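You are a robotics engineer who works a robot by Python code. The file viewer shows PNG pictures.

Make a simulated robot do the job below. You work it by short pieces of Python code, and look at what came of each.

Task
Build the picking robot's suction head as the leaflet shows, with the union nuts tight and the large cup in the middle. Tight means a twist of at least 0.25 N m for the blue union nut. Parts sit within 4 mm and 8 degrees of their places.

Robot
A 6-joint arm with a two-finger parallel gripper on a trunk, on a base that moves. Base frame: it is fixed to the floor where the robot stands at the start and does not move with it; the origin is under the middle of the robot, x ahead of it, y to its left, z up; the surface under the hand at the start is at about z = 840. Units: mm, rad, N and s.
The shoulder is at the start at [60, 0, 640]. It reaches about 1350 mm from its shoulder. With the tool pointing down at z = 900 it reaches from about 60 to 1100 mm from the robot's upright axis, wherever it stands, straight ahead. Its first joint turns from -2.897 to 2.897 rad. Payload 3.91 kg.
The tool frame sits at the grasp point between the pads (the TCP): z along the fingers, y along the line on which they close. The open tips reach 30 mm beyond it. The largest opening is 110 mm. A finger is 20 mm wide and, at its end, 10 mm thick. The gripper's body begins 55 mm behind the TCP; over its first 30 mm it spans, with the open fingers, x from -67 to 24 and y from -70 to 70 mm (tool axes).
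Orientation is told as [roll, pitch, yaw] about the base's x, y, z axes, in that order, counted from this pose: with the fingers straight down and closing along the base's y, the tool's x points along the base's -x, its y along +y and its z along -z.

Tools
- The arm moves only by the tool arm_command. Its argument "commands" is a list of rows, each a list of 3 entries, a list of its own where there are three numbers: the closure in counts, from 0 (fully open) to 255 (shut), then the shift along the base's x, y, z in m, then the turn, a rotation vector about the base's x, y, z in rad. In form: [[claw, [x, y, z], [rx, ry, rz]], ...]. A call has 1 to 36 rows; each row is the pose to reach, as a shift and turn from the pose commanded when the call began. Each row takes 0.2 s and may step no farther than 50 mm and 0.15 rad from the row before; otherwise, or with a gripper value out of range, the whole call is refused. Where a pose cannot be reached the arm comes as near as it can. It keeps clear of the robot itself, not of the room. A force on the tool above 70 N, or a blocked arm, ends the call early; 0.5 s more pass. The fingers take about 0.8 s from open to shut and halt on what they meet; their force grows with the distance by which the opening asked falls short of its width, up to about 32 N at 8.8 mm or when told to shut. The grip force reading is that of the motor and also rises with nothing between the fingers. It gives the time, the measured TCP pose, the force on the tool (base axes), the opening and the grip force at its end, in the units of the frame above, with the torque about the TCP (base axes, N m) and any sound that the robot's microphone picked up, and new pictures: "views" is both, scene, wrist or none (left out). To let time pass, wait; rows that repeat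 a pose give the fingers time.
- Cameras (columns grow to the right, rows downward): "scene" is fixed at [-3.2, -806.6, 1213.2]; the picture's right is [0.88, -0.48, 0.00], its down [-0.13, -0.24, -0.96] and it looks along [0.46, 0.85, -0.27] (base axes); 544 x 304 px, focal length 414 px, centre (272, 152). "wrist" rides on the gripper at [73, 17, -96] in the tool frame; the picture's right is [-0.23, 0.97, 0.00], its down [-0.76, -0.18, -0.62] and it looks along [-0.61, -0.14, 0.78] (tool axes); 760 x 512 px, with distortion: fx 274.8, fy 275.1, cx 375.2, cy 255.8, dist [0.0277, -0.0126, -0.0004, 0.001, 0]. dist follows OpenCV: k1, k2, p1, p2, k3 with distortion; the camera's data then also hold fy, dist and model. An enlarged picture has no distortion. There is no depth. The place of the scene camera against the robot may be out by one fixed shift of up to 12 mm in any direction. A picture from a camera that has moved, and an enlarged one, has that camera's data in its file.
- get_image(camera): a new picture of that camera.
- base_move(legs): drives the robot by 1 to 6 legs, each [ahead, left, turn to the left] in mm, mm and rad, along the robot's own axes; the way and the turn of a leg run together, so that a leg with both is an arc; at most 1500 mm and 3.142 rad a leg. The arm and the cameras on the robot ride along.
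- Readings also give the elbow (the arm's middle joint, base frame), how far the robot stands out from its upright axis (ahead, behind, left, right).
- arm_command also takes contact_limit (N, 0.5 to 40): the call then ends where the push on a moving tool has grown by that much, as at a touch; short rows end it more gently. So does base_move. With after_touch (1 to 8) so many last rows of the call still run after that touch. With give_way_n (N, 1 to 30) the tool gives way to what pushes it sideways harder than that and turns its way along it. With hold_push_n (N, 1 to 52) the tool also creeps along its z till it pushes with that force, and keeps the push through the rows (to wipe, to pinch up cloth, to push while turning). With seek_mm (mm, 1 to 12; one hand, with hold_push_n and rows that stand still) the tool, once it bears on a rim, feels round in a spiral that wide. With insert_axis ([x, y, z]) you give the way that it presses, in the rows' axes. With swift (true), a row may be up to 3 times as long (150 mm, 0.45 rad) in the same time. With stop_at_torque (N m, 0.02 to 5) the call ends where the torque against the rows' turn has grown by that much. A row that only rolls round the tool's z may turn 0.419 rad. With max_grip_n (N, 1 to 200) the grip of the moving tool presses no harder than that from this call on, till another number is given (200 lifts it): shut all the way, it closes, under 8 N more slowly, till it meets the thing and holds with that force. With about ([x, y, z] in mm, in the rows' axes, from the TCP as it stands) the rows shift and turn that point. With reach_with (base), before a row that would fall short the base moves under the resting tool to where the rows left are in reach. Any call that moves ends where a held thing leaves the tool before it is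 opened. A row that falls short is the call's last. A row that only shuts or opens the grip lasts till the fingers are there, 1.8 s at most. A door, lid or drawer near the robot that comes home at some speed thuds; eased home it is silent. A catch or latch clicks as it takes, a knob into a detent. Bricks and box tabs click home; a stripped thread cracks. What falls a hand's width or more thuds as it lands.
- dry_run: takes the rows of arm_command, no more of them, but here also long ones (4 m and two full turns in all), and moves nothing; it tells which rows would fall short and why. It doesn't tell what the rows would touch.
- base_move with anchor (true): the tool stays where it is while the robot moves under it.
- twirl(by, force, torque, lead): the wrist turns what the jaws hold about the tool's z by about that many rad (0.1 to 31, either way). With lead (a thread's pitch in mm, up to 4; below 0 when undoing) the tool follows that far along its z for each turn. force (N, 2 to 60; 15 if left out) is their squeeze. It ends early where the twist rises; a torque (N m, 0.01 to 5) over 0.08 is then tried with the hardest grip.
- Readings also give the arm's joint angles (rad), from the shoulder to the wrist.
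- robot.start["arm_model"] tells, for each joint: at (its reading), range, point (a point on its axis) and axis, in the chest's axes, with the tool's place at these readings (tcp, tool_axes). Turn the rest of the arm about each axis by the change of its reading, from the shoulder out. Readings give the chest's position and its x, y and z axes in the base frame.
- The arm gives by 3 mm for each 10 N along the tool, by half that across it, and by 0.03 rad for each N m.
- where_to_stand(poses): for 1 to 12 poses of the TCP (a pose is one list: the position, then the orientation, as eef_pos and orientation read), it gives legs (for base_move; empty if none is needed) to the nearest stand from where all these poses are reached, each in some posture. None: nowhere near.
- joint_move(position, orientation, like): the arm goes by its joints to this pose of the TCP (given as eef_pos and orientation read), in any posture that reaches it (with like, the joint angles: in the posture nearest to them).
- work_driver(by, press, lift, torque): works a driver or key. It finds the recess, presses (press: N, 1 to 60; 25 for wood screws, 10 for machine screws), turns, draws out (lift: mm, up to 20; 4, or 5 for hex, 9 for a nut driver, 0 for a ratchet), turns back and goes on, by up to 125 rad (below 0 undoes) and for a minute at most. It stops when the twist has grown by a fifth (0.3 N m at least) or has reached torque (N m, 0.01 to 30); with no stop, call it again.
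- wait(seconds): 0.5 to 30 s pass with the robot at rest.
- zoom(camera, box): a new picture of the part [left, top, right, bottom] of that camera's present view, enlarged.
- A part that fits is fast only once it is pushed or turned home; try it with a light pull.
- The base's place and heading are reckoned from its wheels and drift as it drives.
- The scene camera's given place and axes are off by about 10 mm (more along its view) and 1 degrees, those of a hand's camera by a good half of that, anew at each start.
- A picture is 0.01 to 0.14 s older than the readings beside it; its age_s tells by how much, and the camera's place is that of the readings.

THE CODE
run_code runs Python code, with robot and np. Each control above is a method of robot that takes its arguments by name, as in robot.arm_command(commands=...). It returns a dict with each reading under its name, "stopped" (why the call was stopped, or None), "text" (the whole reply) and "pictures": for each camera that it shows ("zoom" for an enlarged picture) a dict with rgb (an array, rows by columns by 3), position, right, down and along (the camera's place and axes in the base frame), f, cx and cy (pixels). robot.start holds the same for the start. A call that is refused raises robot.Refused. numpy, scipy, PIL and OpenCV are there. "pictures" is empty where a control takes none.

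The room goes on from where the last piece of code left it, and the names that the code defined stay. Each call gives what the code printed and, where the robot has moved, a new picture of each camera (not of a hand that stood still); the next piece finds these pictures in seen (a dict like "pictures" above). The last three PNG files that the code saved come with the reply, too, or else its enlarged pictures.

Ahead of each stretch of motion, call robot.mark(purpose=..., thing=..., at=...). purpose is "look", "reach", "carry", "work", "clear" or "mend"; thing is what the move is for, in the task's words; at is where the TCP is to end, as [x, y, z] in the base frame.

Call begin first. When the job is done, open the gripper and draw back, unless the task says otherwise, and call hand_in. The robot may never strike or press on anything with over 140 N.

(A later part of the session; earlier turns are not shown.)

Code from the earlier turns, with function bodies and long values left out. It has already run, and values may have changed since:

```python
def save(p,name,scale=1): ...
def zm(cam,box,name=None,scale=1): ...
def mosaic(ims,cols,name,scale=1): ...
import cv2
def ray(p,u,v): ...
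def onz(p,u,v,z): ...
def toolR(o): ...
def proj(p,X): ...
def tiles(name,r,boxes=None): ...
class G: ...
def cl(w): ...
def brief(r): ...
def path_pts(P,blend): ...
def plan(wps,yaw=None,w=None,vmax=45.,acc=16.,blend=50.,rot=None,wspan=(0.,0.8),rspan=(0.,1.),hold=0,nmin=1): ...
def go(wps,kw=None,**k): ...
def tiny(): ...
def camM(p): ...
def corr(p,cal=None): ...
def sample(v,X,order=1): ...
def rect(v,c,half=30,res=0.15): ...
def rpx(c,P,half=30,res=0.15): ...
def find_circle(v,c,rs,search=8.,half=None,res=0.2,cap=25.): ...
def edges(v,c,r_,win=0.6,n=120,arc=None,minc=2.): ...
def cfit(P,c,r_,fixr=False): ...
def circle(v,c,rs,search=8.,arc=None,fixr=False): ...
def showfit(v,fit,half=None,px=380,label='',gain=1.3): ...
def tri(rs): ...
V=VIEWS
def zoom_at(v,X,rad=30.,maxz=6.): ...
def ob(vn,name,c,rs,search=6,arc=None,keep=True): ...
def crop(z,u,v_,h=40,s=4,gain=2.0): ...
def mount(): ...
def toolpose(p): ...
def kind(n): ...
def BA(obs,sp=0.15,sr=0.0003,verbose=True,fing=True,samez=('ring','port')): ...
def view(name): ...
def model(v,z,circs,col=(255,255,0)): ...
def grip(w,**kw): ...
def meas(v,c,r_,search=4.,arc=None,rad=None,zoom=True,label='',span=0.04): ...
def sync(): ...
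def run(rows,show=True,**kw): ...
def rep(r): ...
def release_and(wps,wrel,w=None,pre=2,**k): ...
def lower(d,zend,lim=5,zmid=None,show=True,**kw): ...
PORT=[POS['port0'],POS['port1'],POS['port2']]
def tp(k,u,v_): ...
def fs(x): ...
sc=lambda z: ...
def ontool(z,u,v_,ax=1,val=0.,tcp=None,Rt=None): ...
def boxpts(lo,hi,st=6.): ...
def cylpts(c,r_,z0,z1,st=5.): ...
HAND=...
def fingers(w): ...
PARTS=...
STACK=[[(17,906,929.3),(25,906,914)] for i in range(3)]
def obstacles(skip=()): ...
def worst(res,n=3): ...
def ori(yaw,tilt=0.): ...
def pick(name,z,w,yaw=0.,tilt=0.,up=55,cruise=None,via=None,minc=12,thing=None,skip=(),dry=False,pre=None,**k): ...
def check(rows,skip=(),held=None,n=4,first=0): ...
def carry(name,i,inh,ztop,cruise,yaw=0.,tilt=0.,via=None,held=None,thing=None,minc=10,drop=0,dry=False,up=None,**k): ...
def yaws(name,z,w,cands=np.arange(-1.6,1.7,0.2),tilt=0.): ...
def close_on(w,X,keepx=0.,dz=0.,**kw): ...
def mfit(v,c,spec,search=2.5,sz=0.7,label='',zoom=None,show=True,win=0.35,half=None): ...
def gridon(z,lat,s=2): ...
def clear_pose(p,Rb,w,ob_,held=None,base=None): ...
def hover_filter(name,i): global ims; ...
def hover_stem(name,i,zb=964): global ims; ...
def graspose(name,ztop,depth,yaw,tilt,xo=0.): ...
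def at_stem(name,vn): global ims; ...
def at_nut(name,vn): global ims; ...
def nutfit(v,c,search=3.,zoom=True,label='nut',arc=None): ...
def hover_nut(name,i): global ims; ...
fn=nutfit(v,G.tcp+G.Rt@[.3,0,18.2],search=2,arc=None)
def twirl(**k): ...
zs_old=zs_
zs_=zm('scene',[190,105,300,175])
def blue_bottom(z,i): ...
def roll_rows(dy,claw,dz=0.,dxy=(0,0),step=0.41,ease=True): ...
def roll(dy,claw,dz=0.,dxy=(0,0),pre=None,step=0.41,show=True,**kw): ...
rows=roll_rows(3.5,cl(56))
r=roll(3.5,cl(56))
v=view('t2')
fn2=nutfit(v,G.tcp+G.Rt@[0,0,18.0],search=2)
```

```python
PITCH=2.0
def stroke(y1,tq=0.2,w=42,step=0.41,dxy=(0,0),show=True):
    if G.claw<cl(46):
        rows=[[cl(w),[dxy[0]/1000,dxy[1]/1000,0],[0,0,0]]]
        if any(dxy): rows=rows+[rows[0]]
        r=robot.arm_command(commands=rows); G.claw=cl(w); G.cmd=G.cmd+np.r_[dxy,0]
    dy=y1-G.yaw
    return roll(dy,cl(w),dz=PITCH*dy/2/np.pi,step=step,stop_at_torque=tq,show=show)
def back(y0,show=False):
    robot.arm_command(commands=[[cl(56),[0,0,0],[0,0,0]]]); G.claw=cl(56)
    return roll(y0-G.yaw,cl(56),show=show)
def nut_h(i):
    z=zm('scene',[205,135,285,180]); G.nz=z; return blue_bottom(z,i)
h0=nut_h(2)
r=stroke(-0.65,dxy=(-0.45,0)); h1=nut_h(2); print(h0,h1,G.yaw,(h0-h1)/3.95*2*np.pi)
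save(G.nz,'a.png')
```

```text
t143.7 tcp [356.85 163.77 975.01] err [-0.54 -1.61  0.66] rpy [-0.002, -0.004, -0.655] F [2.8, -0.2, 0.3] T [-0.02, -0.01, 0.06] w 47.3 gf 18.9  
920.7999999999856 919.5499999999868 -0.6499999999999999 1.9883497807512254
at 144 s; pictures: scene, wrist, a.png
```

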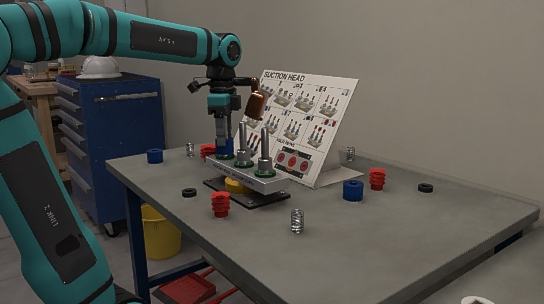

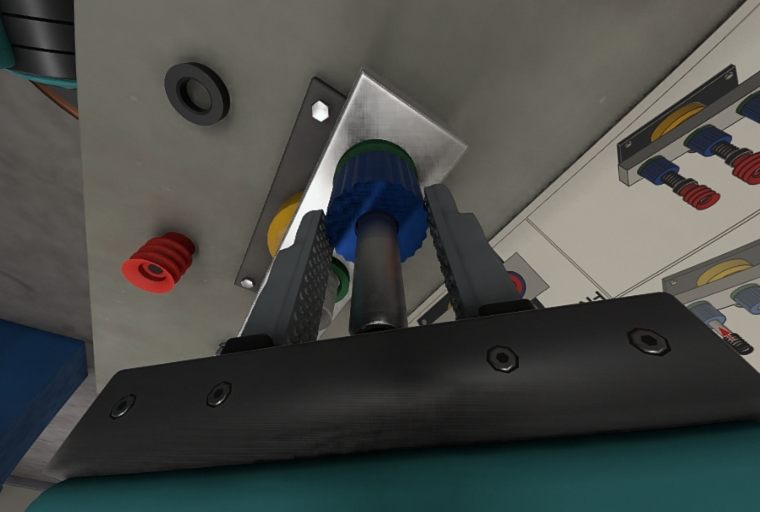

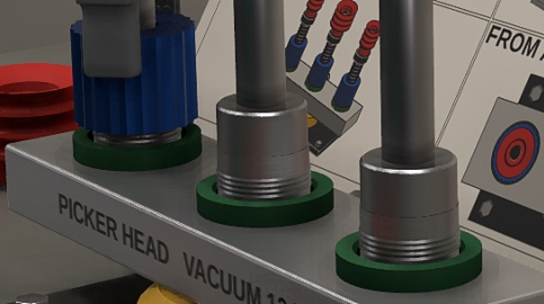

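```python
h=h1
for k in range(4):
    back(3.3); r=stroke(-0.65,tq=0.15,w=44.8,dxy=(0.3,0) if k==0 else (0,0)); hn=nut_h(2); print('  h',hn,'advance',h-hn,'yaw',G.yaw)
    adv=h-hn; h=hn
    if r['stopped'] or adv<1.0: break
save(G.nz,'a.png',1.5)
```

```text
t150.5 tcp [356.73 165.21 971.61] err [-0.96 -0.17 -1.47] rpy [0.006, 0.002, -0.653] F [-2.2, 2.1, 0.1] T [0.03, 0.02, 0.05] w 47.2 gf 10.2  
  h 918.2999999999879 advance 1.2499999999988631 yaw -0.6499999999999999
t157.3 tcp [356.87 163.8  971.63] err [-0.82 -1.58 -0.2 ] rpy [0.004, 0.0, -0.655] F [2.7, 1.3, -0.1] T [0.06, 0.01, 0.03] w 47.3 gf 10.1  
  h 916.9999999999891 advance 1.2999999999988177 yaw -0.6499999999999999
t164.0 tcp [357.1  165.07 971.13] err [-0.59 -0.31  0.56] rpy [0.004, -0.001, -0.648] F [0.5, 0.2, -0.2] T [0.05, -0.04, 0.06] w 47.4 gf 9.9  
  h 915.7499999999902 advance 1.2499999999988631 yaw -0.6499999999999999
t170.7 tcp [358.73 163.47 968.67] err [ 1.04 -1.91 -0.65] rpy [0.006, 0.0, -0.657] F [-1.7, 1.9, 0.4] T [0.03, -0.03, 0.06] w 47.7 gf 9.9  
  h 914.4999999999914 advance 1.2499999999988631 yaw -0.6499999999999999
at 171 s; pictures: scene, wrist, a.png
```

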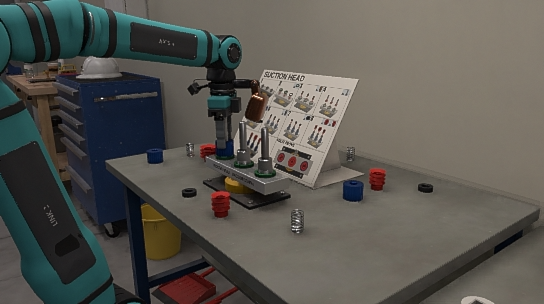

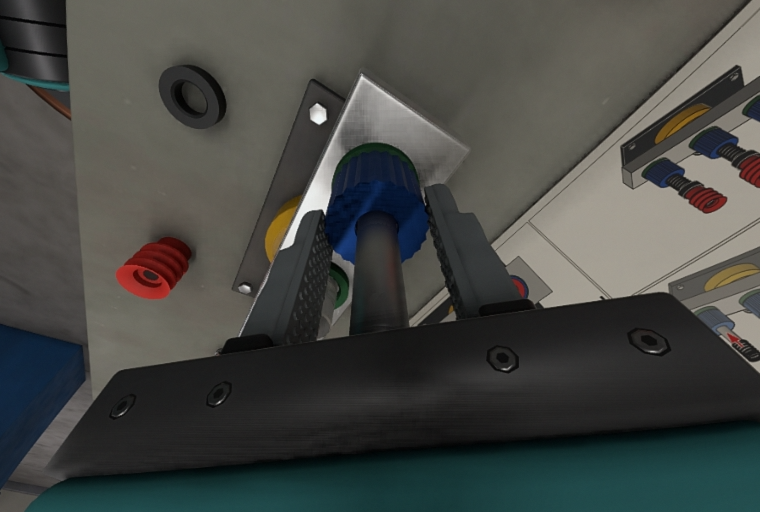

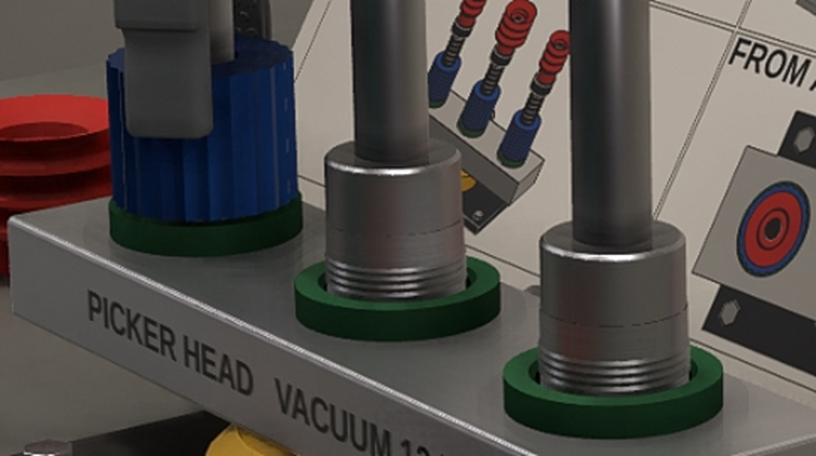

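```python
back(3.3); r=stroke(-0.65,tq=0.12,w=44.8,step=0.25); hn=nut_h(2); print('  h',hn,'advance',h-hn,'yaw',G.yaw); h=hn
print(r['text'][-400:]); save(G.nz,'a.png',1.5)
```

```text
t178.5 tcp [356.56 163.57 967.12] err [-1.13 -1.81 -0.93] rpy [0.002, 0.001, -0.649] F [0.8, 0.9, -0.4] T [0.02, 0.0, 0.11] w 47.9 gf 9.9  
  h 913.5999999999922 advance 0.8999999999991815 yaw -0.6499999999999999
2, 0.0, 0.11]
grip_width: 47.9
grasp_force: 9.9
joint angles: [-0.447, -0.367, 0.0, 2.087, 0.0, 1.419, 1.098]
elbow: [-139.6, -72.4, 1209.6]
joints allow a turn about the tool's z of: [1.92, -4.014]
robot x, y, heading: [-49.2, 3.0, -0.0]
stands out: [516.0, 305.0, 305.0, 305.0]
chest position: [13.7, -0.1, 639.6]
chest axes: [[1.0, -0.0001, -0.0012], [0.0001, 1.0, -0.0003], [0.0012, 0.0003, 1.0]]
at 178 s; pictures: scene, wrist, a.png
```

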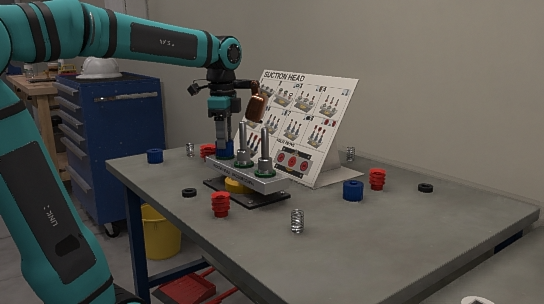

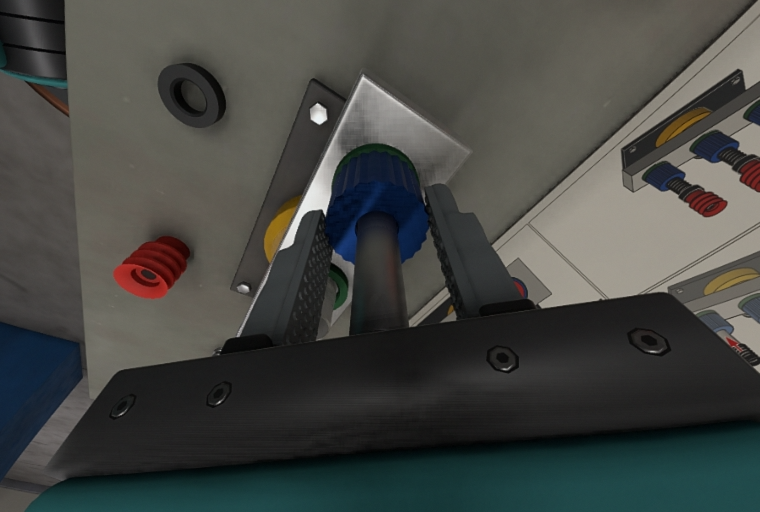

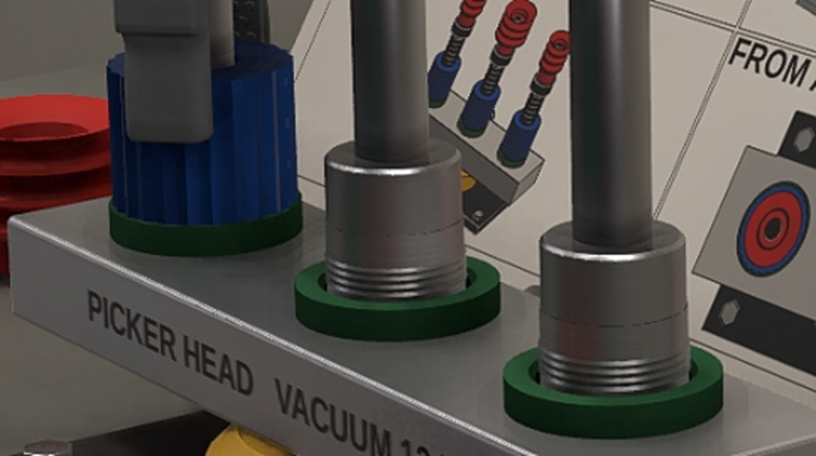

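```python
back(1.3)
r=robot.arm_command(commands=[[cl(30),[0,0,0],[0,0,0]]]); G.r=r; G.claw=cl(30); sync(); rep(r)
v=view('t3'); ims=[]; fa_=nutfit(v,G.tcp+G.Rt@[0,0,18.0],search=2); print(G.Rt.T@(fa_['X']-G.tcp)); y_a=G.Rm.as_euler('xyz')[2]
r=roll(-1.9,cl(30),dz=-0.2,step=0.08,stop_at_torque=0.34); print(r['text'][-900:-500]); print(G.yaw,r['stopped'])
v=view('t4'); fb_=nutfit(v,G.tcp+G.Rt@[0,0,18.0],search=2); y_b=G.Rm.as_euler('xyz')[2]
print('hand turned',y_b-y_a,'slip mod 0.262',((fb_['ph']-fa_['ph'])-(y_b-y_a)+0.131)%(2*np.pi/24)-0.131,'h',nut_h(2))
mosaic(ims,2,'a.png')
```

```text
t181.4 tcp [356.25 165.16 966.8 ] err [-1.44 -0.22 -1.26] rpy [0.0, 0.003, 1.302] F [-1.6, -0.7, 0.0] T [0.05, 0.0, 0.08] w 47.1 gf 32.0  {'mean force': [-0.83, -0.75, 0.07]}
nut [356.52 165.73 948.8 ] r 23.568 amp 0.47 by size [356.36 165.42 949.33] 337
[-0.33 -0.03 17.47]
t183.4 tcp [357.23 166.57 967.92] err [-0.46  1.19 -0.11] rpy [0.004, -0.001, 1.002] F [0.8, 0.6, 0.1] T [0.01, -0.03, -0.47] w 47.4 gf 31.7 stopped in row 6: the torque grew by the amount asked; the commanded p 
time_s: 183.4
eef_pos: [357.3, 164.5, 968.4]
orientation: [0.003, -0.001, 0.999]
ft_force: [0.8, 0.6, 0.1]
torque: [0.01, -0.
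1.0016943736156652 stopped in row 6: the torque grew by the amount asked; the commanded pose is now the measured one
nut [357.64 167.1  949.92] r 23.588 amp 0.48 by size [357.35 166.81 950.54] 355
hand turned -0.3002376991304776 slip mod 0.262 -0.10751416058114704 h 913.6499999999921
at 183 s; pictures: scene, wrist, a.png
```

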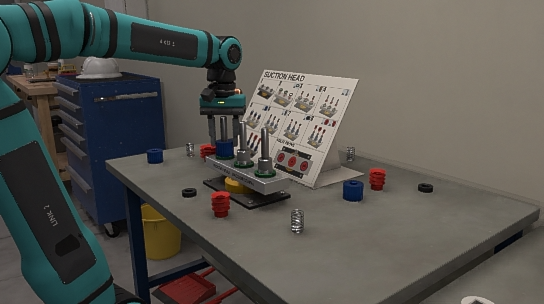

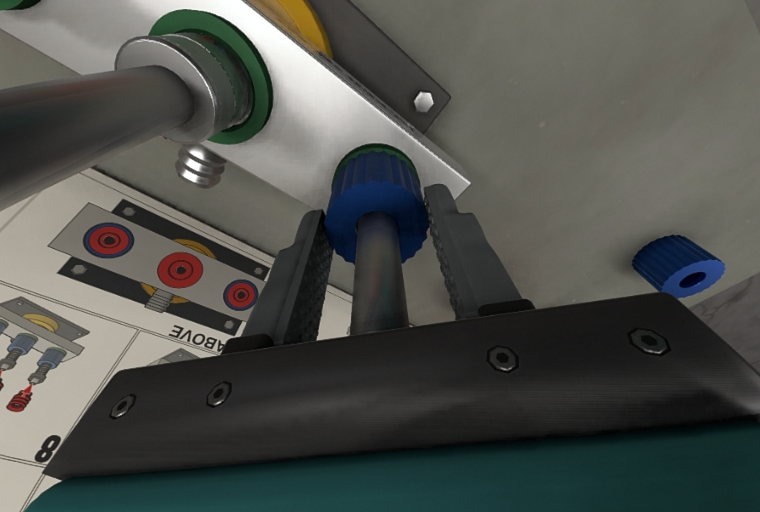

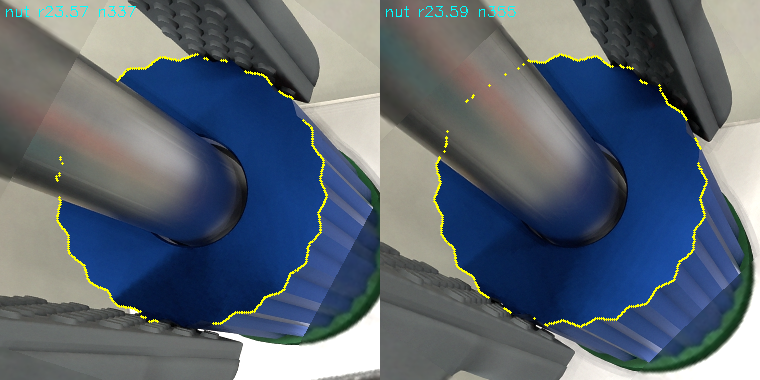

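```python
print([l for l in r['text'].split('\n') if 'sound' in l.lower() or 'heard' in l.lower() or 'stopped' in l])
def nudge(dy):
    n=max(2,int(abs(dy)/0.02)); rows=[[G.claw,[0,0,0],[0,0,dy*(k+1)/n]] for k in range(n)]
    r=robot.arm_command(commands=rows); G.r=r; sync(); G.yaw+=dy; G.R=ori(G.yaw); rep(r); return r
r=nudge(-0.05)
v=view('t5'); ims=[]; fc_=nutfit(v,G.tcp+G.Rt@[0,0,18.0],search=2); print('nut turned',(fc_['ph']-fb_['ph']+0.131)%(2*np.pi/24)-0.131,'hand',G.Rm.as_euler('xyz')[2]-y_b); tiny()
```

```text
['stopped in row 6: the torque grew by the amount asked; the commanded pose is now the measured one']
t184.2 tcp [357.18 164.81 968.7 ] err [-0.51 -0.57  0.68] rpy [0.004, 0.002, 0.986] F [-1.6, -2.3, -0.3] T [-0.02, 0.0, 0.46] w 47.4 gf 32.1  
nut [357.38 165.01 950.7 ] r 23.577 amp 0.48 by size [357.12 164.75 951.28] 351
nut turned -0.0011319650602938935 hand -0.015528681422280477
at 184 s; pictures: scene, wrist, n.png
```

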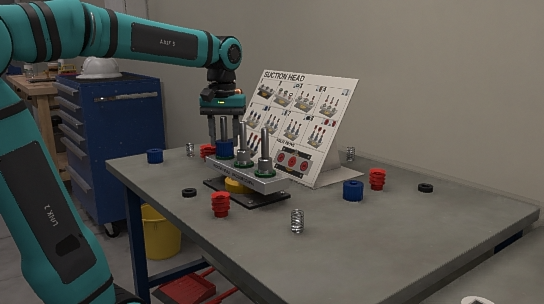

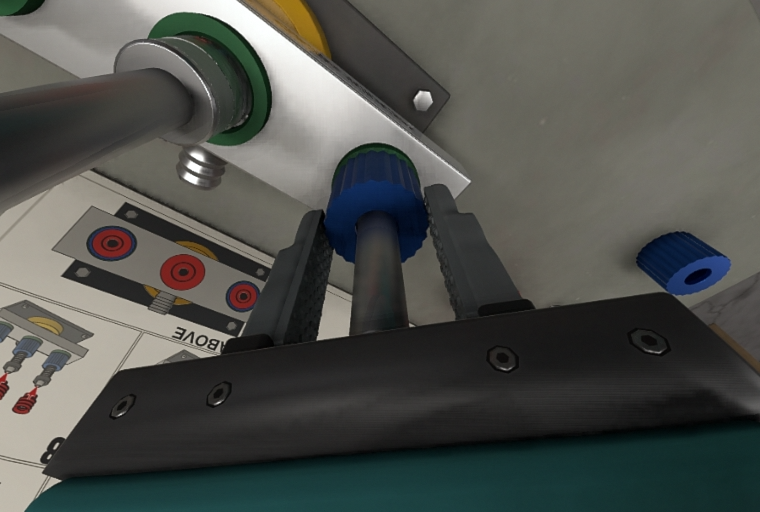

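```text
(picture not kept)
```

```python
STACK[2]=[(24,913,950),(25,906,914),(9,950,1015.5)]
robot.mark(purpose='clear',thing='blue union nut',at=[357.7,165.4,1060]); r=grip(60)
ob_=obstacles(['port1'])
for yw in (-1.0,-0.9,-0.8,-0.7,0.8,0.9,1.0,1.1): print(yw,worst(clear_pose(np.r_[PORT[1][:2],968],ori(yw),56,ob_),2))
r=pick('nutA',895,68,yaw=0.9,thing='blue union nut',skip=['port2'],cruise=1075,minc=12,via=[[233.4,439.4,1000]],blend=30)
def at_nut(name,vn):
    global ims
    v=view(vn); ims=[]; f=nutfit(v,np.r_[PARTS[name][:2],876.2],search=4); print(G.Rt.T@(f['X']-G.tcp))
    mosaic([v['tiles'][0],np.hstack(ims)],2,'a.png'); return f
if r: f=at_nut('nutA','g11')
```

```text
t184.8 tcp [355.42 166.67 967.27] err [-2.27  1.29 -0.76] rpy [0.006, 0.003, 0.97] F [-0.1, -0.5, -0.8] T [-0.01, -0.02, 0.0] w 60.1 gf 0.1  {'mean force': [-0.11, -0.82, -0.01]}
-1.0 [(('lamp', 'port0'), 3), (('body', 'port0'), 29)]
-0.9 [(('lamp', 'port0'), 2), (('body', 'port0'), 28)]
-0.8 [(('lamp', 'port0'), 2), (('body', 'port0'), 28)]
-0.7 [(('lamp', 'port0'), 4), (('body', 'port0'), 29)]
0.8 [(('body', 'port0'), 25), (('lamp', 'port2'), 29)]
0.9 [(('lamp', 'port2'), 23), (('body', 'port0'), 30)]
1.0 [(('lamp', 'port2'), 17), (('body', 'port2'), 29)]
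1.1 [(('lamp', 'port2'), 10), (('body', 'port2'), 28)]
15 rows; clearance body-port1 33 (row 0), fing-bar 35 (row 0), fing-port1 43 (row 1), lamp-sprA 55 (row 14)
t188.3 tcp [232.47 441.48 895.35] err [-0.84  1.78  0.35] rpy [0.005, 0.001, 0.918] F [0.2, 0.0, 0.5] T [0.02, 0.0, 0.0] w 68.2 gf 0.0  
nut [232.3  439.98 876.2 ] r 23.558 amp 0.48 by size [232.06 439.78 876.7 ] 479
[ 1.57 -0.79 18.65]
at 188 s; pictures: scene, wrist, a.png
```

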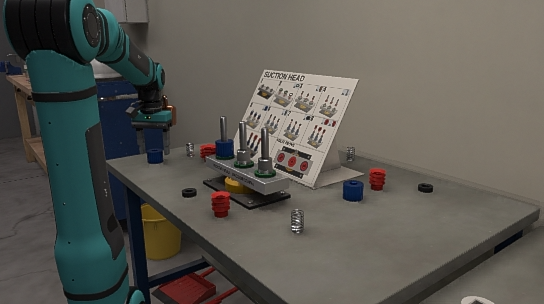

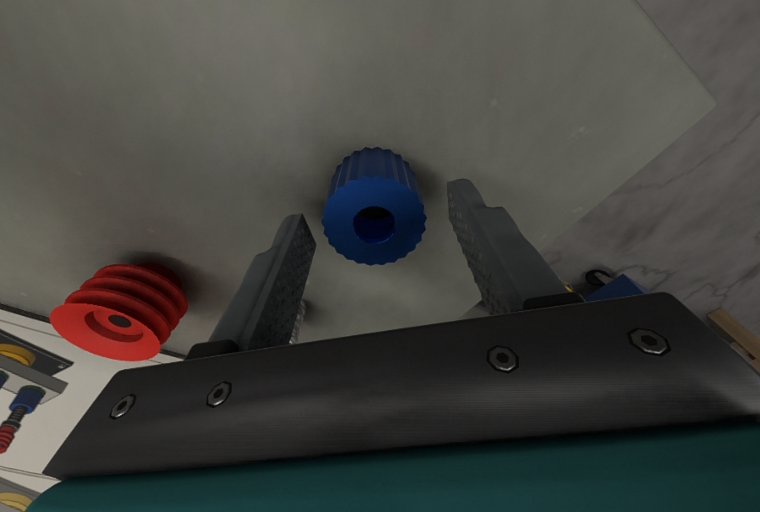

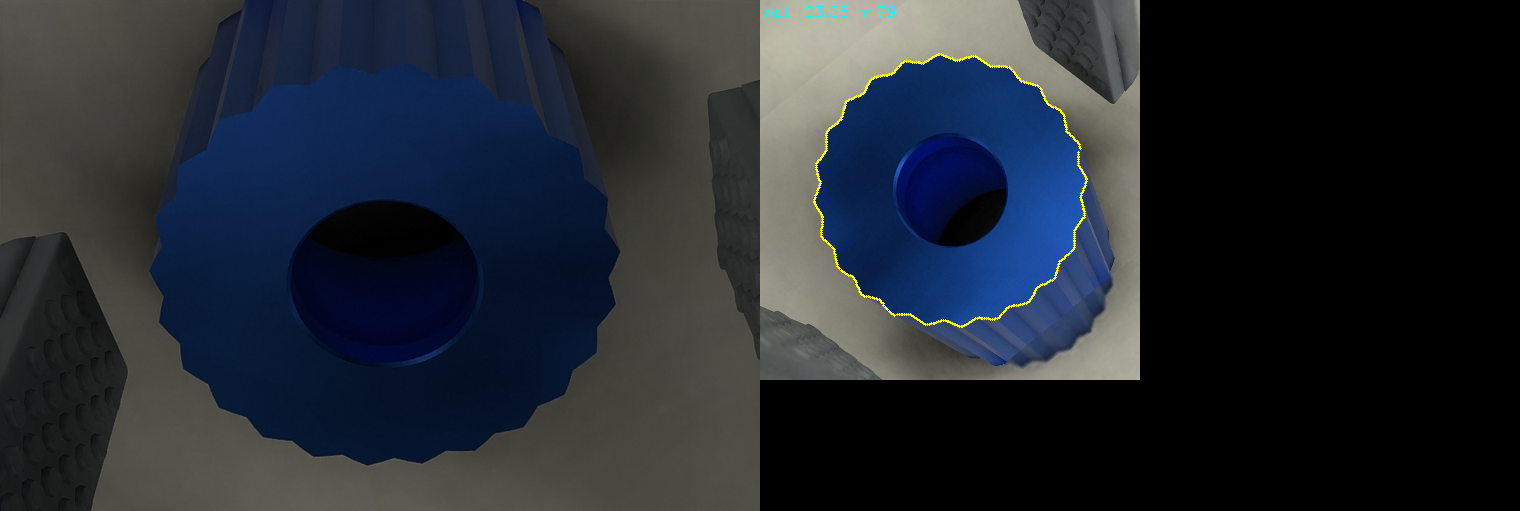

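```python
G.R=ori(0.918)
zL=zm('scene',[110,80,210,170]); q=sc(zL); s=2.5
im=cv2.resize(np.clip(zL['rgb']*2.2,0,255).astype(np.uint8),None,fx=s,fy=s,interpolation=cv2.INTER_CUBIC)
for yy in range(-50,51,10):
    for zz in (-44,-75,-110):
        u=proj(q,G.tcp+G.Rt@[-95,yy,zz])[0]*s; cv2.circle(im,(int(u[0]),int(u[1])),3,(255,255,0) if yy==0 else (0,255,255),-1)
for yy in (-58,58):
    u=proj(q,G.tcp+G.Rt@[21,yy,-55])[0]*s; cv2.circle(im,(int(u[0]),int(u[1])),3,(255,0,0),-1)
save(im,'b.png')
e=G.Rt.T@(f['X']-G.tcp)
r,d=close_on(38,f['X'],keepx=0.)
inh=np.array([0,0,e[2]])
def hover_nut(name,i):
    global ims
    v=view(name); ims=[]
    fn=nutfit(v,G.tcp+G.Rt@inh,search=2); print('in hand',G.Rt.T@(fn['X']-G.tcp))
    hd=mfit(v,np.r_[PORT[i][:2],945.],[(15.2,0,95)],label='head',zoom=26,search=2.2,sz=0.4)
    pp=mfit(v,hd-[0,0,15.6],[(16.8,0,60)],label='port',search=1.2,sz=0.4)
    print('head',hd-fn['X'],'port',pp-fn['X'],'cmd frame',hd-G.tcp+G.cmd)
    mosaic([v['tiles'][-1],np.hstack(ims[1:])],2,'a.png'); return fn,hd,pp
r=carry('nutA',1,inh,1015.5+14+36.5,1105,yaw=1.1,held=(24,18,56),thing='blue union nut',drop=108,up=1070,via=[[300,170,1105]])
if r: fn,hd,pp=hover_nut('h11',1)
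```

```text
t190.0 tcp [233.46 438.14 894.49] err [ 0.48  0.2  -0.5 ] rpy [0.003, 0.002, 0.915] F [-0.8, 0.1, 1.1] T [0.02, -0.02, 0.0] w 47.2 gf 28.4  
17 rows; clearance held-port2 35 (row 12), lamp-sprA 58 (row 0), held-port0 59 (row 16), fing-port2 59 (row 12)
t194.2 tcp [ 371.66   74.93 1084.42] err [ 0.11 -1.48 -0.23] rpy [0.004, -0.001, 1.1] F [0.4, 0.5, -1.4] T [0.0, 0.01, 0.02] w 47.2 gf 28.9  
nut [ 371.9    75.41 1065.77] r 23.588 amp 0.48 by size [ 371.65   75.1  1066.4 ] 414
in hand [-0.12  0.   18.02]
head [370.72  75.67 944.39] inl 70/83
port [371.    75.3  928.81] inl 42/42
head [  -0.93    0.57 -122.  ] port [  -0.65    0.2  -137.59] cmd frame [370.61  77.15 944.62]
at 194 s; pictures: scene, wrist, b.png, a.png
```

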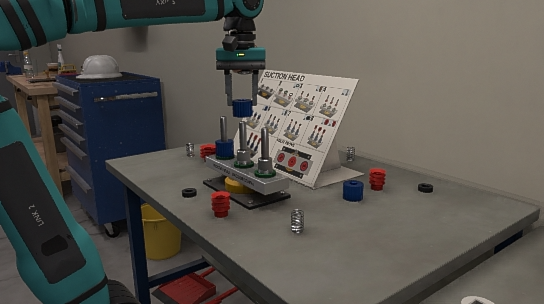

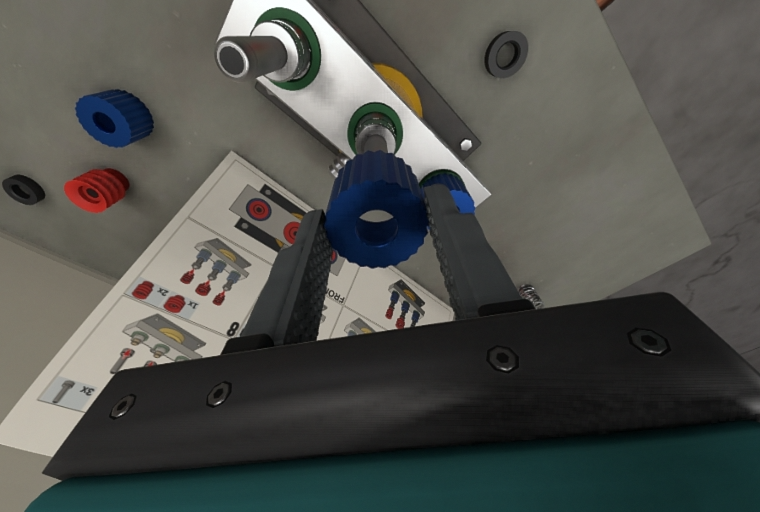

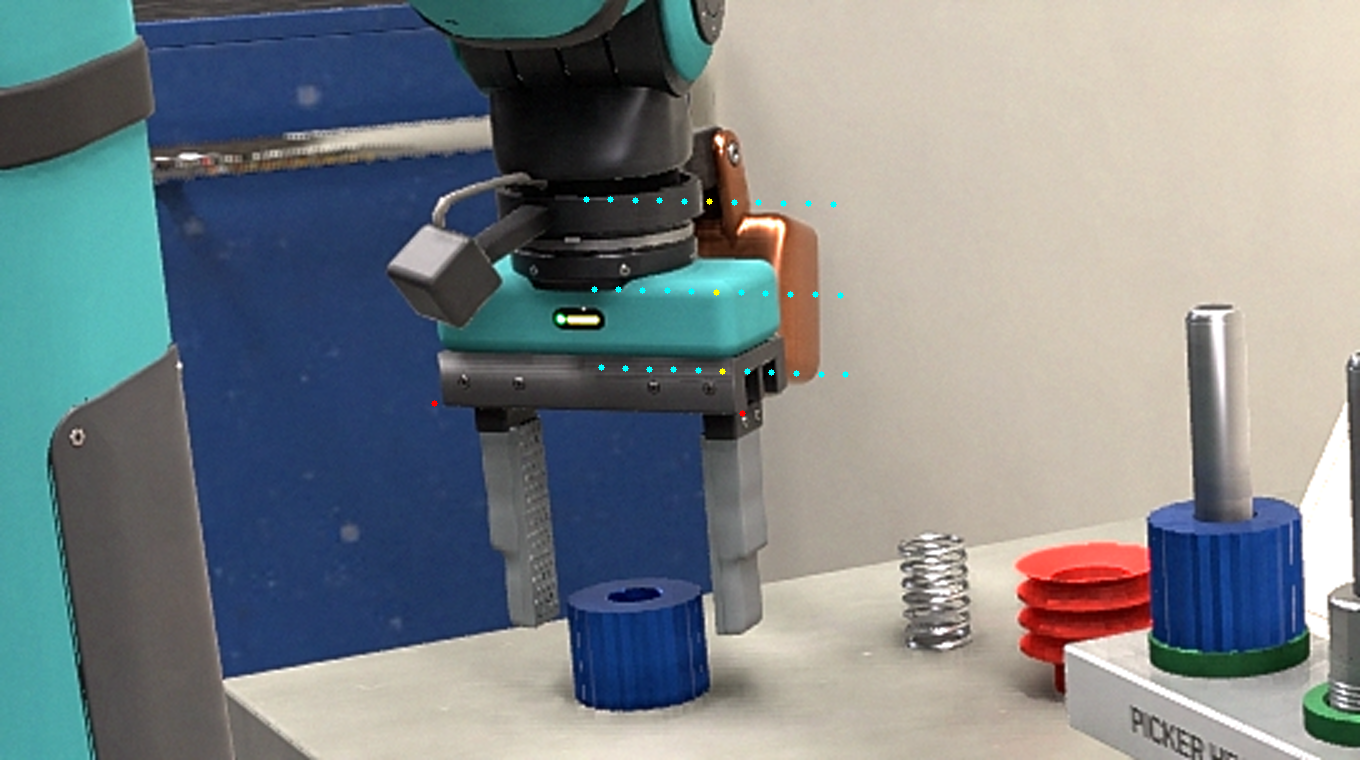

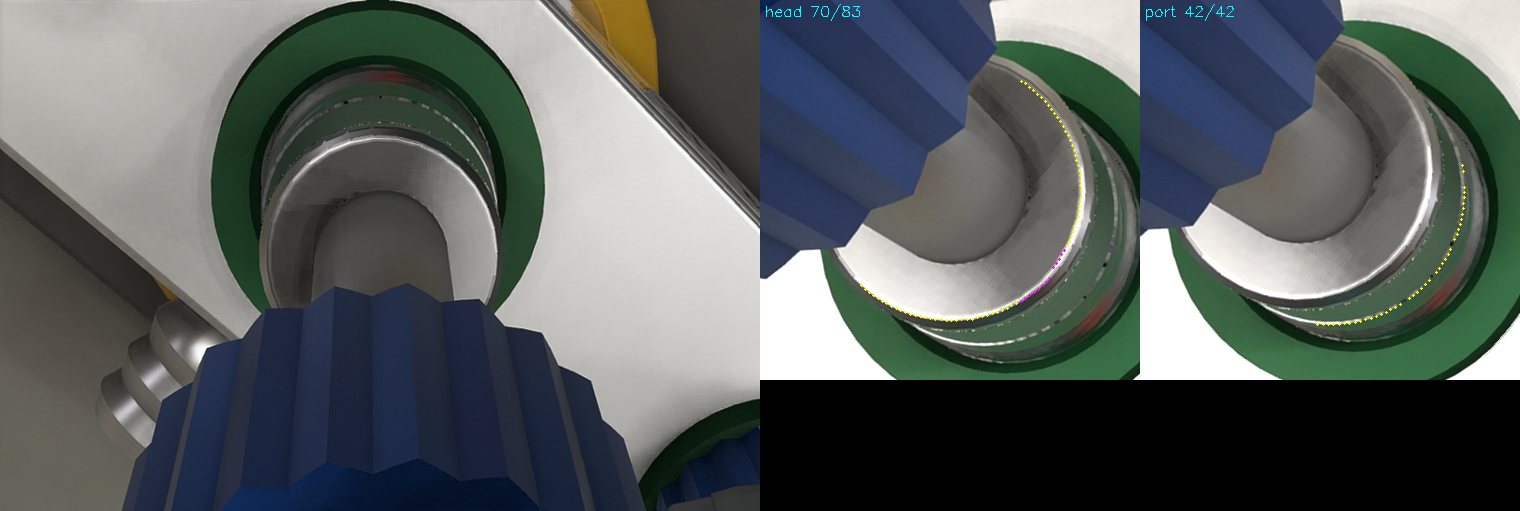

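```python
HAND['lamp']=np.r_[boxpts([-118,-33,-110],[-52,33,-40]),boxpts([-100,-20,-150],[-30,20,-110])]
v=V['h11']; ims=[]
fc=nutfit(v,[576,-96.4,876.2],search=3)
fcu=meas(v,[669.3,-73,886.2],19.96,label='cupC',search=6); PARTS['cupC'][:2]=fcu['c'][:2]
print(meas(v,[765.5,-143.4,849.7],18.05,label='colC',search=5)['c'])
mosaic(ims,3,'a.png')
r=lower([-0.45,0.],969,lim=6,zmid=1074); G.yaw=1.1
v=view('p11'); ims=[]
fn=nutfit(v,G.tcp+G.Rt@[0,0,18.1],search=2); print('in hand',G.Rt.T@(fn['X']-G.tcp)); h=nut_h(1); print(h); save(G.nz,'b.png')
```

```text
nut [574.57 -96.32 876.2 ] r 23.39 amp 0.47 by size [575.2  -96.62 875.44] 443
cupC at z guess [666.21 -76.47 886.2 ] r 19.93 by size [666.77 -76.63 885.72] n 120
colC at z guess [ 765.26 -145.26  849.7 ] r 18.05 by size [ 765.22 -145.24  849.72] n 114
[ 765.26 -145.26  849.7 ]
t199.5 tcp [371.01  76.31 976.35] err [-0.08 -0.09  0.02] rpy [0.002, -0.003, 1.102] F [2.0, 1.6, 0.3] T [0.03, -0.12, 0.02] w 47.2 gf 28.7 stopped in row 24: the force on the tool changed by as much as was ask 
nut [371.14  76.58 958.25] r 23.443 amp 0.47 by size [371.15  76.59 958.22] 353
in hand [-0.26 -0.03 18.13]
921.3999999999851
at 200 s; pictures: scene, wrist, a.png, b.png
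```

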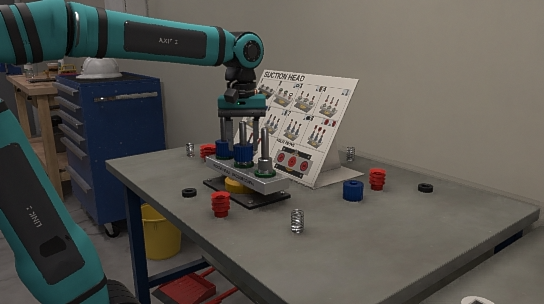

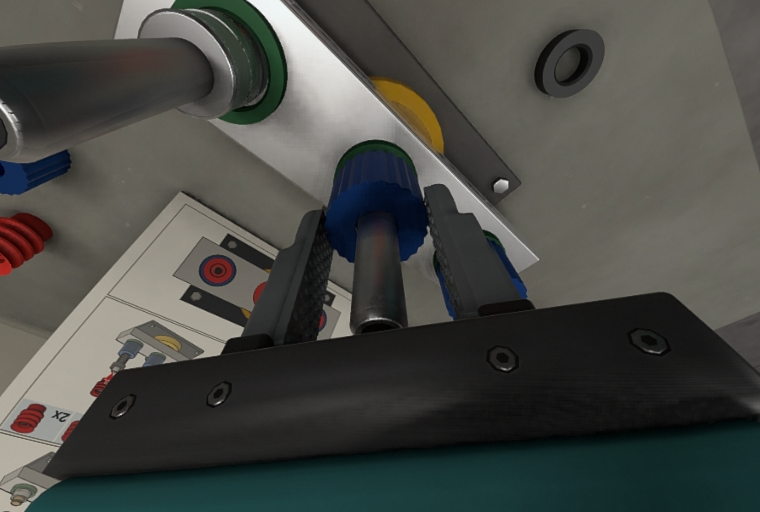

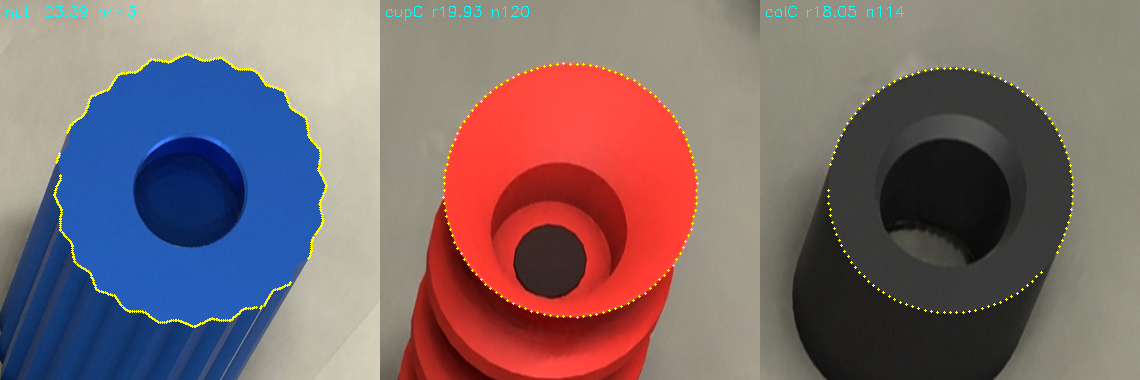

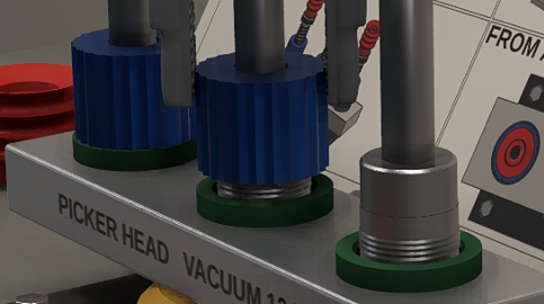

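```python
robot.mark(purpose='work',thing='blue union nut',at=[371.5,76.4,968])
def cycles(n,y0,y1,w=44.6,wo=55,last_step=0.41):
    """n times: open, wind back to y0, shut, turn to y1; from the present pose, in one call"""
    rows=[]; y=G.yaw; z=0.; ys=G.yaw
    def add(dy,claw,dz,step=0.41):
        nonlocal y,z
        for c_,s_,rv in roll_rows(dy,claw,dz,step=step): rows.append([c_,[0,0,z/1000+s_[2]],[0,0,y-ys+rv[2]]])
        y+=dy; z+=dz
    for k in range(n):
        rows.append([cl(wo),[0,0,z/1000],[0,0,y-ys]]); add(y0-y,cl(wo),0.)
        rows.append([cl(w),[0,0,z/1000],[0,0,y-ys]]); add(y1-y,cl(w),PITCH*(y1-y)/2/np.pi,last_step)
    r=robot.arm_command(commands=rows); G.r=r; sync(); G.claw=cl(w); G.yaw=y; G.R=ori(y); G.cmd=G.cmd+[0,0,z]; rep(r); return r
r=roll(-1.9,G.claw,dz=-0.95,dxy=(0.35,0.3),step=0.3,stop_at_torque=0.25); hn=nut_h(1); print('h',hn,h-hn); h=hn
if not r['stopped']:
    r=cycles(1,1.1,-0.8); hn=nut_h(1); print('h',hn,h-hn); adv=h-hn; h=hn
    while adv>0.45 and h>915.0 and not r['stopped']:
        r=cycles(2,1.1,-0.8); hn=nut_h(1); print('h',hn,h-hn); adv=(h-hn)/2; h=hn
save(G.nz,'b.png',1.5)
```

```text
t201.6 tcp [370.93  75.59 975.79] err [-0.52 -1.12  0.41] rpy [0.003, -0.003, -0.8] F [-0.6, -2.4, 0.1] T [-0.04, -0.03, 0.04] w 47.2 gf 28.3  
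h 920.8499999999856 0.5499999999994998
t205.8 tcp [370.46  75.35 975.14] err [-0.98 -1.36  0.36] rpy [0.002, -0.005, -0.799] F [2.8, -4.1, 0.7] T [-0.04, -0.08, 0.05] w 47.6 gf 10.6  
h 920.1999999999862 0.6499999999994088
t214.2 tcp [370.83  74.58 973.09] err [-0.61 -2.13 -0.48] rpy [0.001, 0.003, -0.803] F [-0.9, -2.5, 0.6] T [0.01, -0.02, 0.07] w 47.6 gf 9.0  
h 918.9999999999873 1.1999999999989086
t221.9 tcp [370.92  74.78 972.49] err [-0.53 -1.93  0.13] rpy [0.0, -0.004, -0.8] F [-0.8, -3.3, 0.0] T [-0.02, -0.03, 0.03] w 47.5 gf 8.4  
h 917.8499999999883 1.149999999998954
t229.5 tcp [371.53  74.38 972.56] err [ 0.09 -2.33  1.41] rpy [0.005, -0.006, -0.799] F [3.1, -3.6, -0.7] T [-0.09, -0.13, 0.06] w 47.4 gf 8.5  
h 916.6999999999894 1.149999999998954
t238.1 tcp [371.49  74.66 970.95] err [ 0.04 -2.04  1.  ] rpy [0.002, -0.004, -0.804] F [-1.0, -2.0, 0.1] T [-0.04, 0.02, 0.03] w 47.4 gf 9.0  
h 915.5499999999904 1.149999999998954
t245.2 tcp [371.42  74.8  969.39] err [-0.02 -1.91  0.65] rpy [0.001, -0.001, -0.803] F [-0.3, -3.0, -0.2] T [-0.02, -0.12, 0.0] w 47.7 gf 9.3  
h 914.4499999999914 1.0999999999989996
at 245 s; pictures: scene, wrist, b.png
```

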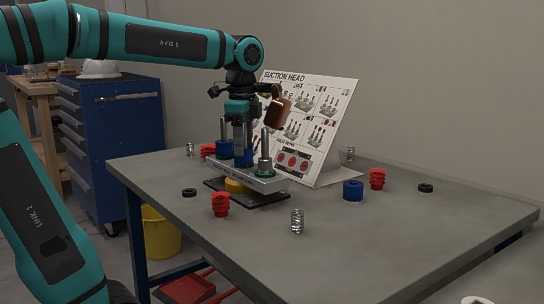

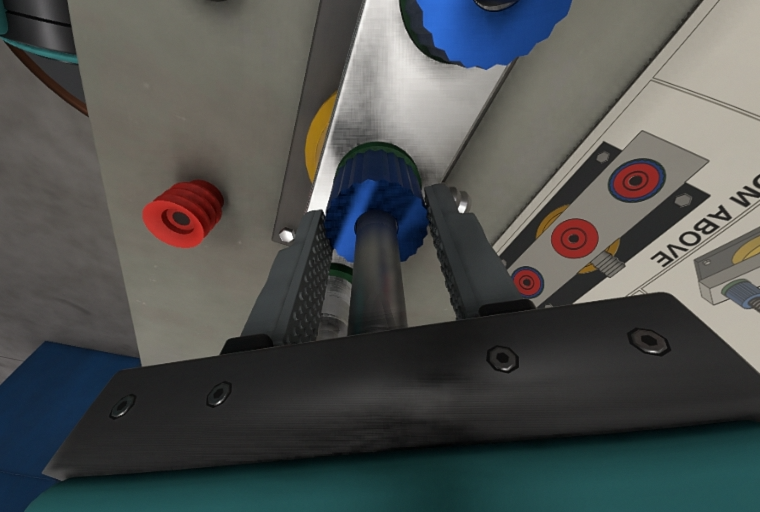

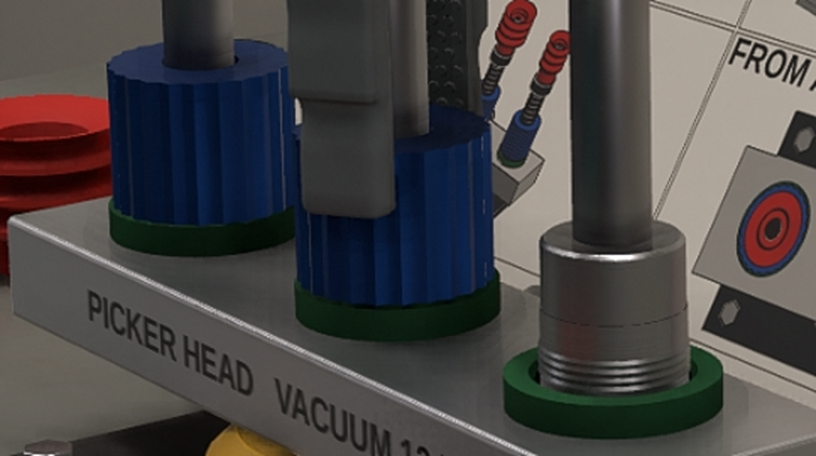

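```python
r=cycles(1,1.1,-0.8); hn=nut_h(1); print('h',hn,h-hn); h=hn
def regrip(y0,dxy=(0,0)):
    rows=[[cl(55),[0,0,0],[0,0,0]]]+roll_rows(y0-G.yaw,cl(55),dxy=dxy); rows.append([cl(30),rows[-1][1],rows[-1][2]])
    r=robot.arm_command(commands=rows); G.r=r; sync(); G.claw=cl(30); G.yaw=y0; G.R=ori(y0); G.cmd=G.cmd+np.r_[dxy,0]; rep(r)
def turn_slow(dy,step=0.07):
    n=max(2,int(np.ceil(abs(dy)/step))); rows=[[G.claw,[0,0,PITCH*dy/2/np.pi*(k+1)/n/1000],[0,0,dy*(k+1)/n]] for k in range(n)]
    r=robot.arm_command(commands=rows); G.r=r; sync(); G.yaw+=dy; G.R=ori(G.yaw); G.cmd=G.cmd+[0,0,PITCH*dy/2/np.pi]; rep(r); return r
def phase(name):
    global ims
    v=view(name); ims=[]; f=nutfit(v,G.tcp+G.Rt@[0,0,18.0],search=2); return f['ph'],G.Rm.as_euler('xyz')[2]
def tighten(first,ymin):
    p0,y0=phase('tt'); dy=first
    while True:
        r=turn_slow(dy); T=r['torque'][2]; p1,y1=phase('tt')
        print(f'   hand {y1-y0:.3f} slip {((p1-p0)-(y1-y0)+0.131)%(2*np.pi/24)-0.131:.3f} T {T}'); p0,y0=p1,y1
        if T>=0.36 or r['stopped']: break
        dy=-0.2 if T<0.14 else -0.1
        if G.yaw+dy<ymin: break
    return T
regrip(1.0,dxy=(0,-0.4))
T=tighten(-0.3,-0.8); print(nut_h(1)); save(G.nz,'b.png',1.5)
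```

```text
t249.4 tcp [370.57  75.9  968.75] err [-0.88 -0.81  0.63] rpy [0.004, -0.002, -0.803] F [-0.7, -3.0, 1.0] T [0.02, 0.01, 0.02] w 47.6 gf 9.4  
h 913.8999999999919 0.5499999999994998
t251.7 tcp [371.78  75.92 968.45] err [ 0.33 -0.39  0.32] rpy [0.003, 0.001, 1.002] F [0.0, -0.6, -1.0] T [0.03, 0.08, 0.02] w 47.2 gf 32.4  
nut [372.03  76.31 950.45] r 23.506 amp 0.48 by size [371.92  76.19 950.7 ] 344
t253.1 tcp [371.45  76.67 968.97] err [0.01 0.36 0.94] rpy [0.001, 0.002, 0.701] F [-0.9, -1.7, 0.5] T [0.3, 0.26, 0.03] w 47.2 gf 32.3  
nut [371.83  76.92 950.97] r 23.504 amp 0.48 by size [371.69  76.84 951.21] 356
   hand -0.301 slip 0.001 T 0.03
t254.2 tcp [371.02  76.86 968.44] err [-0.43  0.55  0.47] rpy [0.0, 0.001, 0.499] F [-1.4, -2.1, 0.0] T [0.28, 0.08, 0.03] w 47.2 gf 32.3  
nut [371.46  77.02 950.44] r 23.5 amp 0.47 by size [371.31  76.98 950.66] 348
   hand -0.202 slip -0.000 T 0.03
t255.2 tcp [370.98  76.9  967.89] err [-0.46  0.6  -0.01] rpy [0.003, -0.002, 0.303] F [-1.7, -1.7, 0.0] T [0.22, 0.01, 0.03] w 47.2 gf 31.9  
nut [371.48  77.06 949.89] r 23.523 amp 0.48 by size [371.26  77.04 950.22] 353
   hand -0.197 slip -0.001 T 0.03
t256.2 tcp [369.67  76.16 968.14] err [-1.77 -0.15  0.3 ] rpy [0.003, 0.002, 0.1] F [-0.2, -2.0, 0.3] T [0.22, -0.01, 0.02] w 47.2 gf 32.0  
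nut [370.13  76.19 950.14] r 23.5 amp 0.48 by size [369.98  76.2  950.36] 351
   hand -0.202 slip 0.000 T 0.02
t257.2 tcp [369.87  76.08 968.93] err [-1.58 -0.22  1.16] rpy [0.001, 0.001, -0.096] F [0.4, -2.1, 0.9] T [0.21, -0.01, 0.1] w 47.2 gf 32.2  
nut [370.33  75.98 950.93] r 23.513 amp 0.48 by size [370.15  76.04 951.22] 338
   hand -0.196 slip 0.001 T 0.1
t258.1 tcp [371.28  77.32 967.27] err [-0.17  1.01 -0.45] rpy [0.002, 0.003, -0.278] F [-0.6, -3.7, -0.2] T [-0.02, 0.01, 0.57] w 47.3 gf 31.6  
nut [371.59  77.18 949.27] r 23.498 amp 0.47 by size [371.47  77.25 949.48] 350
   hand -0.183 slip 0.004 T 0.57
913.5499999999922
at 258 s; pictures: scene, wrist, b.png
```

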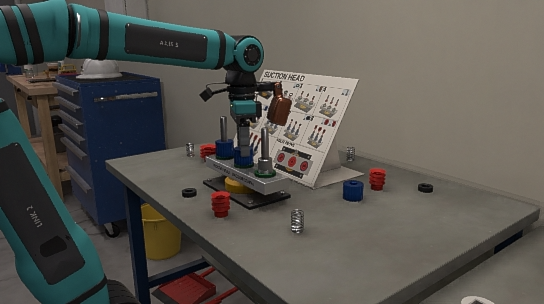

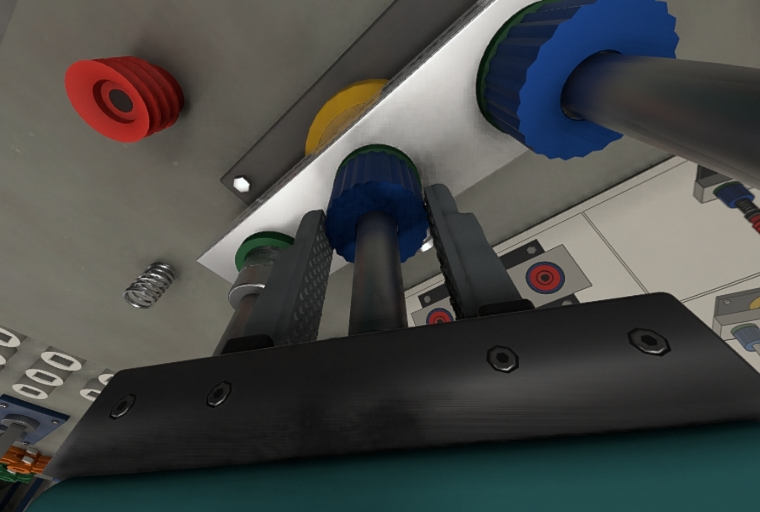

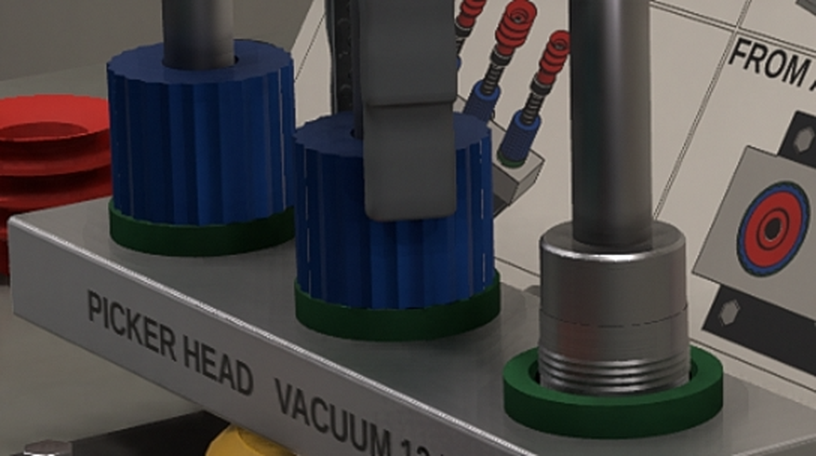

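```python
STACK[1]=[(24,913,950),(25,906,914),(9,950,1015.5)]
robot.mark(purpose='clear',thing='blue union nut',at=[371.5,76.4,1060]); r=grip(60)
PARTS['nutC'][:2]=[575.5,-96.3]
r=pick('nutC',895,68,yaw=-0.3,thing='blue union nut',skip=['port1'],cruise=1080,minc=12,via=[[480,-60,1065],[575.5,-98,960]],blend=30)
if r: f=at_nut('nutC','g12')
```

```text
t258.7 tcp [371.09  76.3  969.1 ] err [-0.36 -0.01  1.38] rpy [-0.001, -0.003, -0.297] F [0.5, -0.5, 0.3] T [-0.04, 0.01, 0.0] w 60.2 gf 0.0  {'mean force': [0.1, -1.11, -0.16]}
15 rows; clearance body-port0 21 (row 0), fing-port2 25 (row 0), fing-port0 29 (row 5), body-leaflet 40 (row 14)
t262.3 tcp [575.42 -96.97 894.6 ] err [-0.08 -0.67 -0.4 ] rpy [0.001, -0.002, -0.297] F [-0.8, -0.5, 0.1] T [0.01, -0.01, 0.0] w 68.1 gf 0.1  
nut [574.56 -95.13 876.2 ] r 23.349 amp 0.47 by size [574.81 -95.27 875.74] 468
[ 1.11  1.43 18.86]
at 262 s; pictures: scene, wrist, a.png
```

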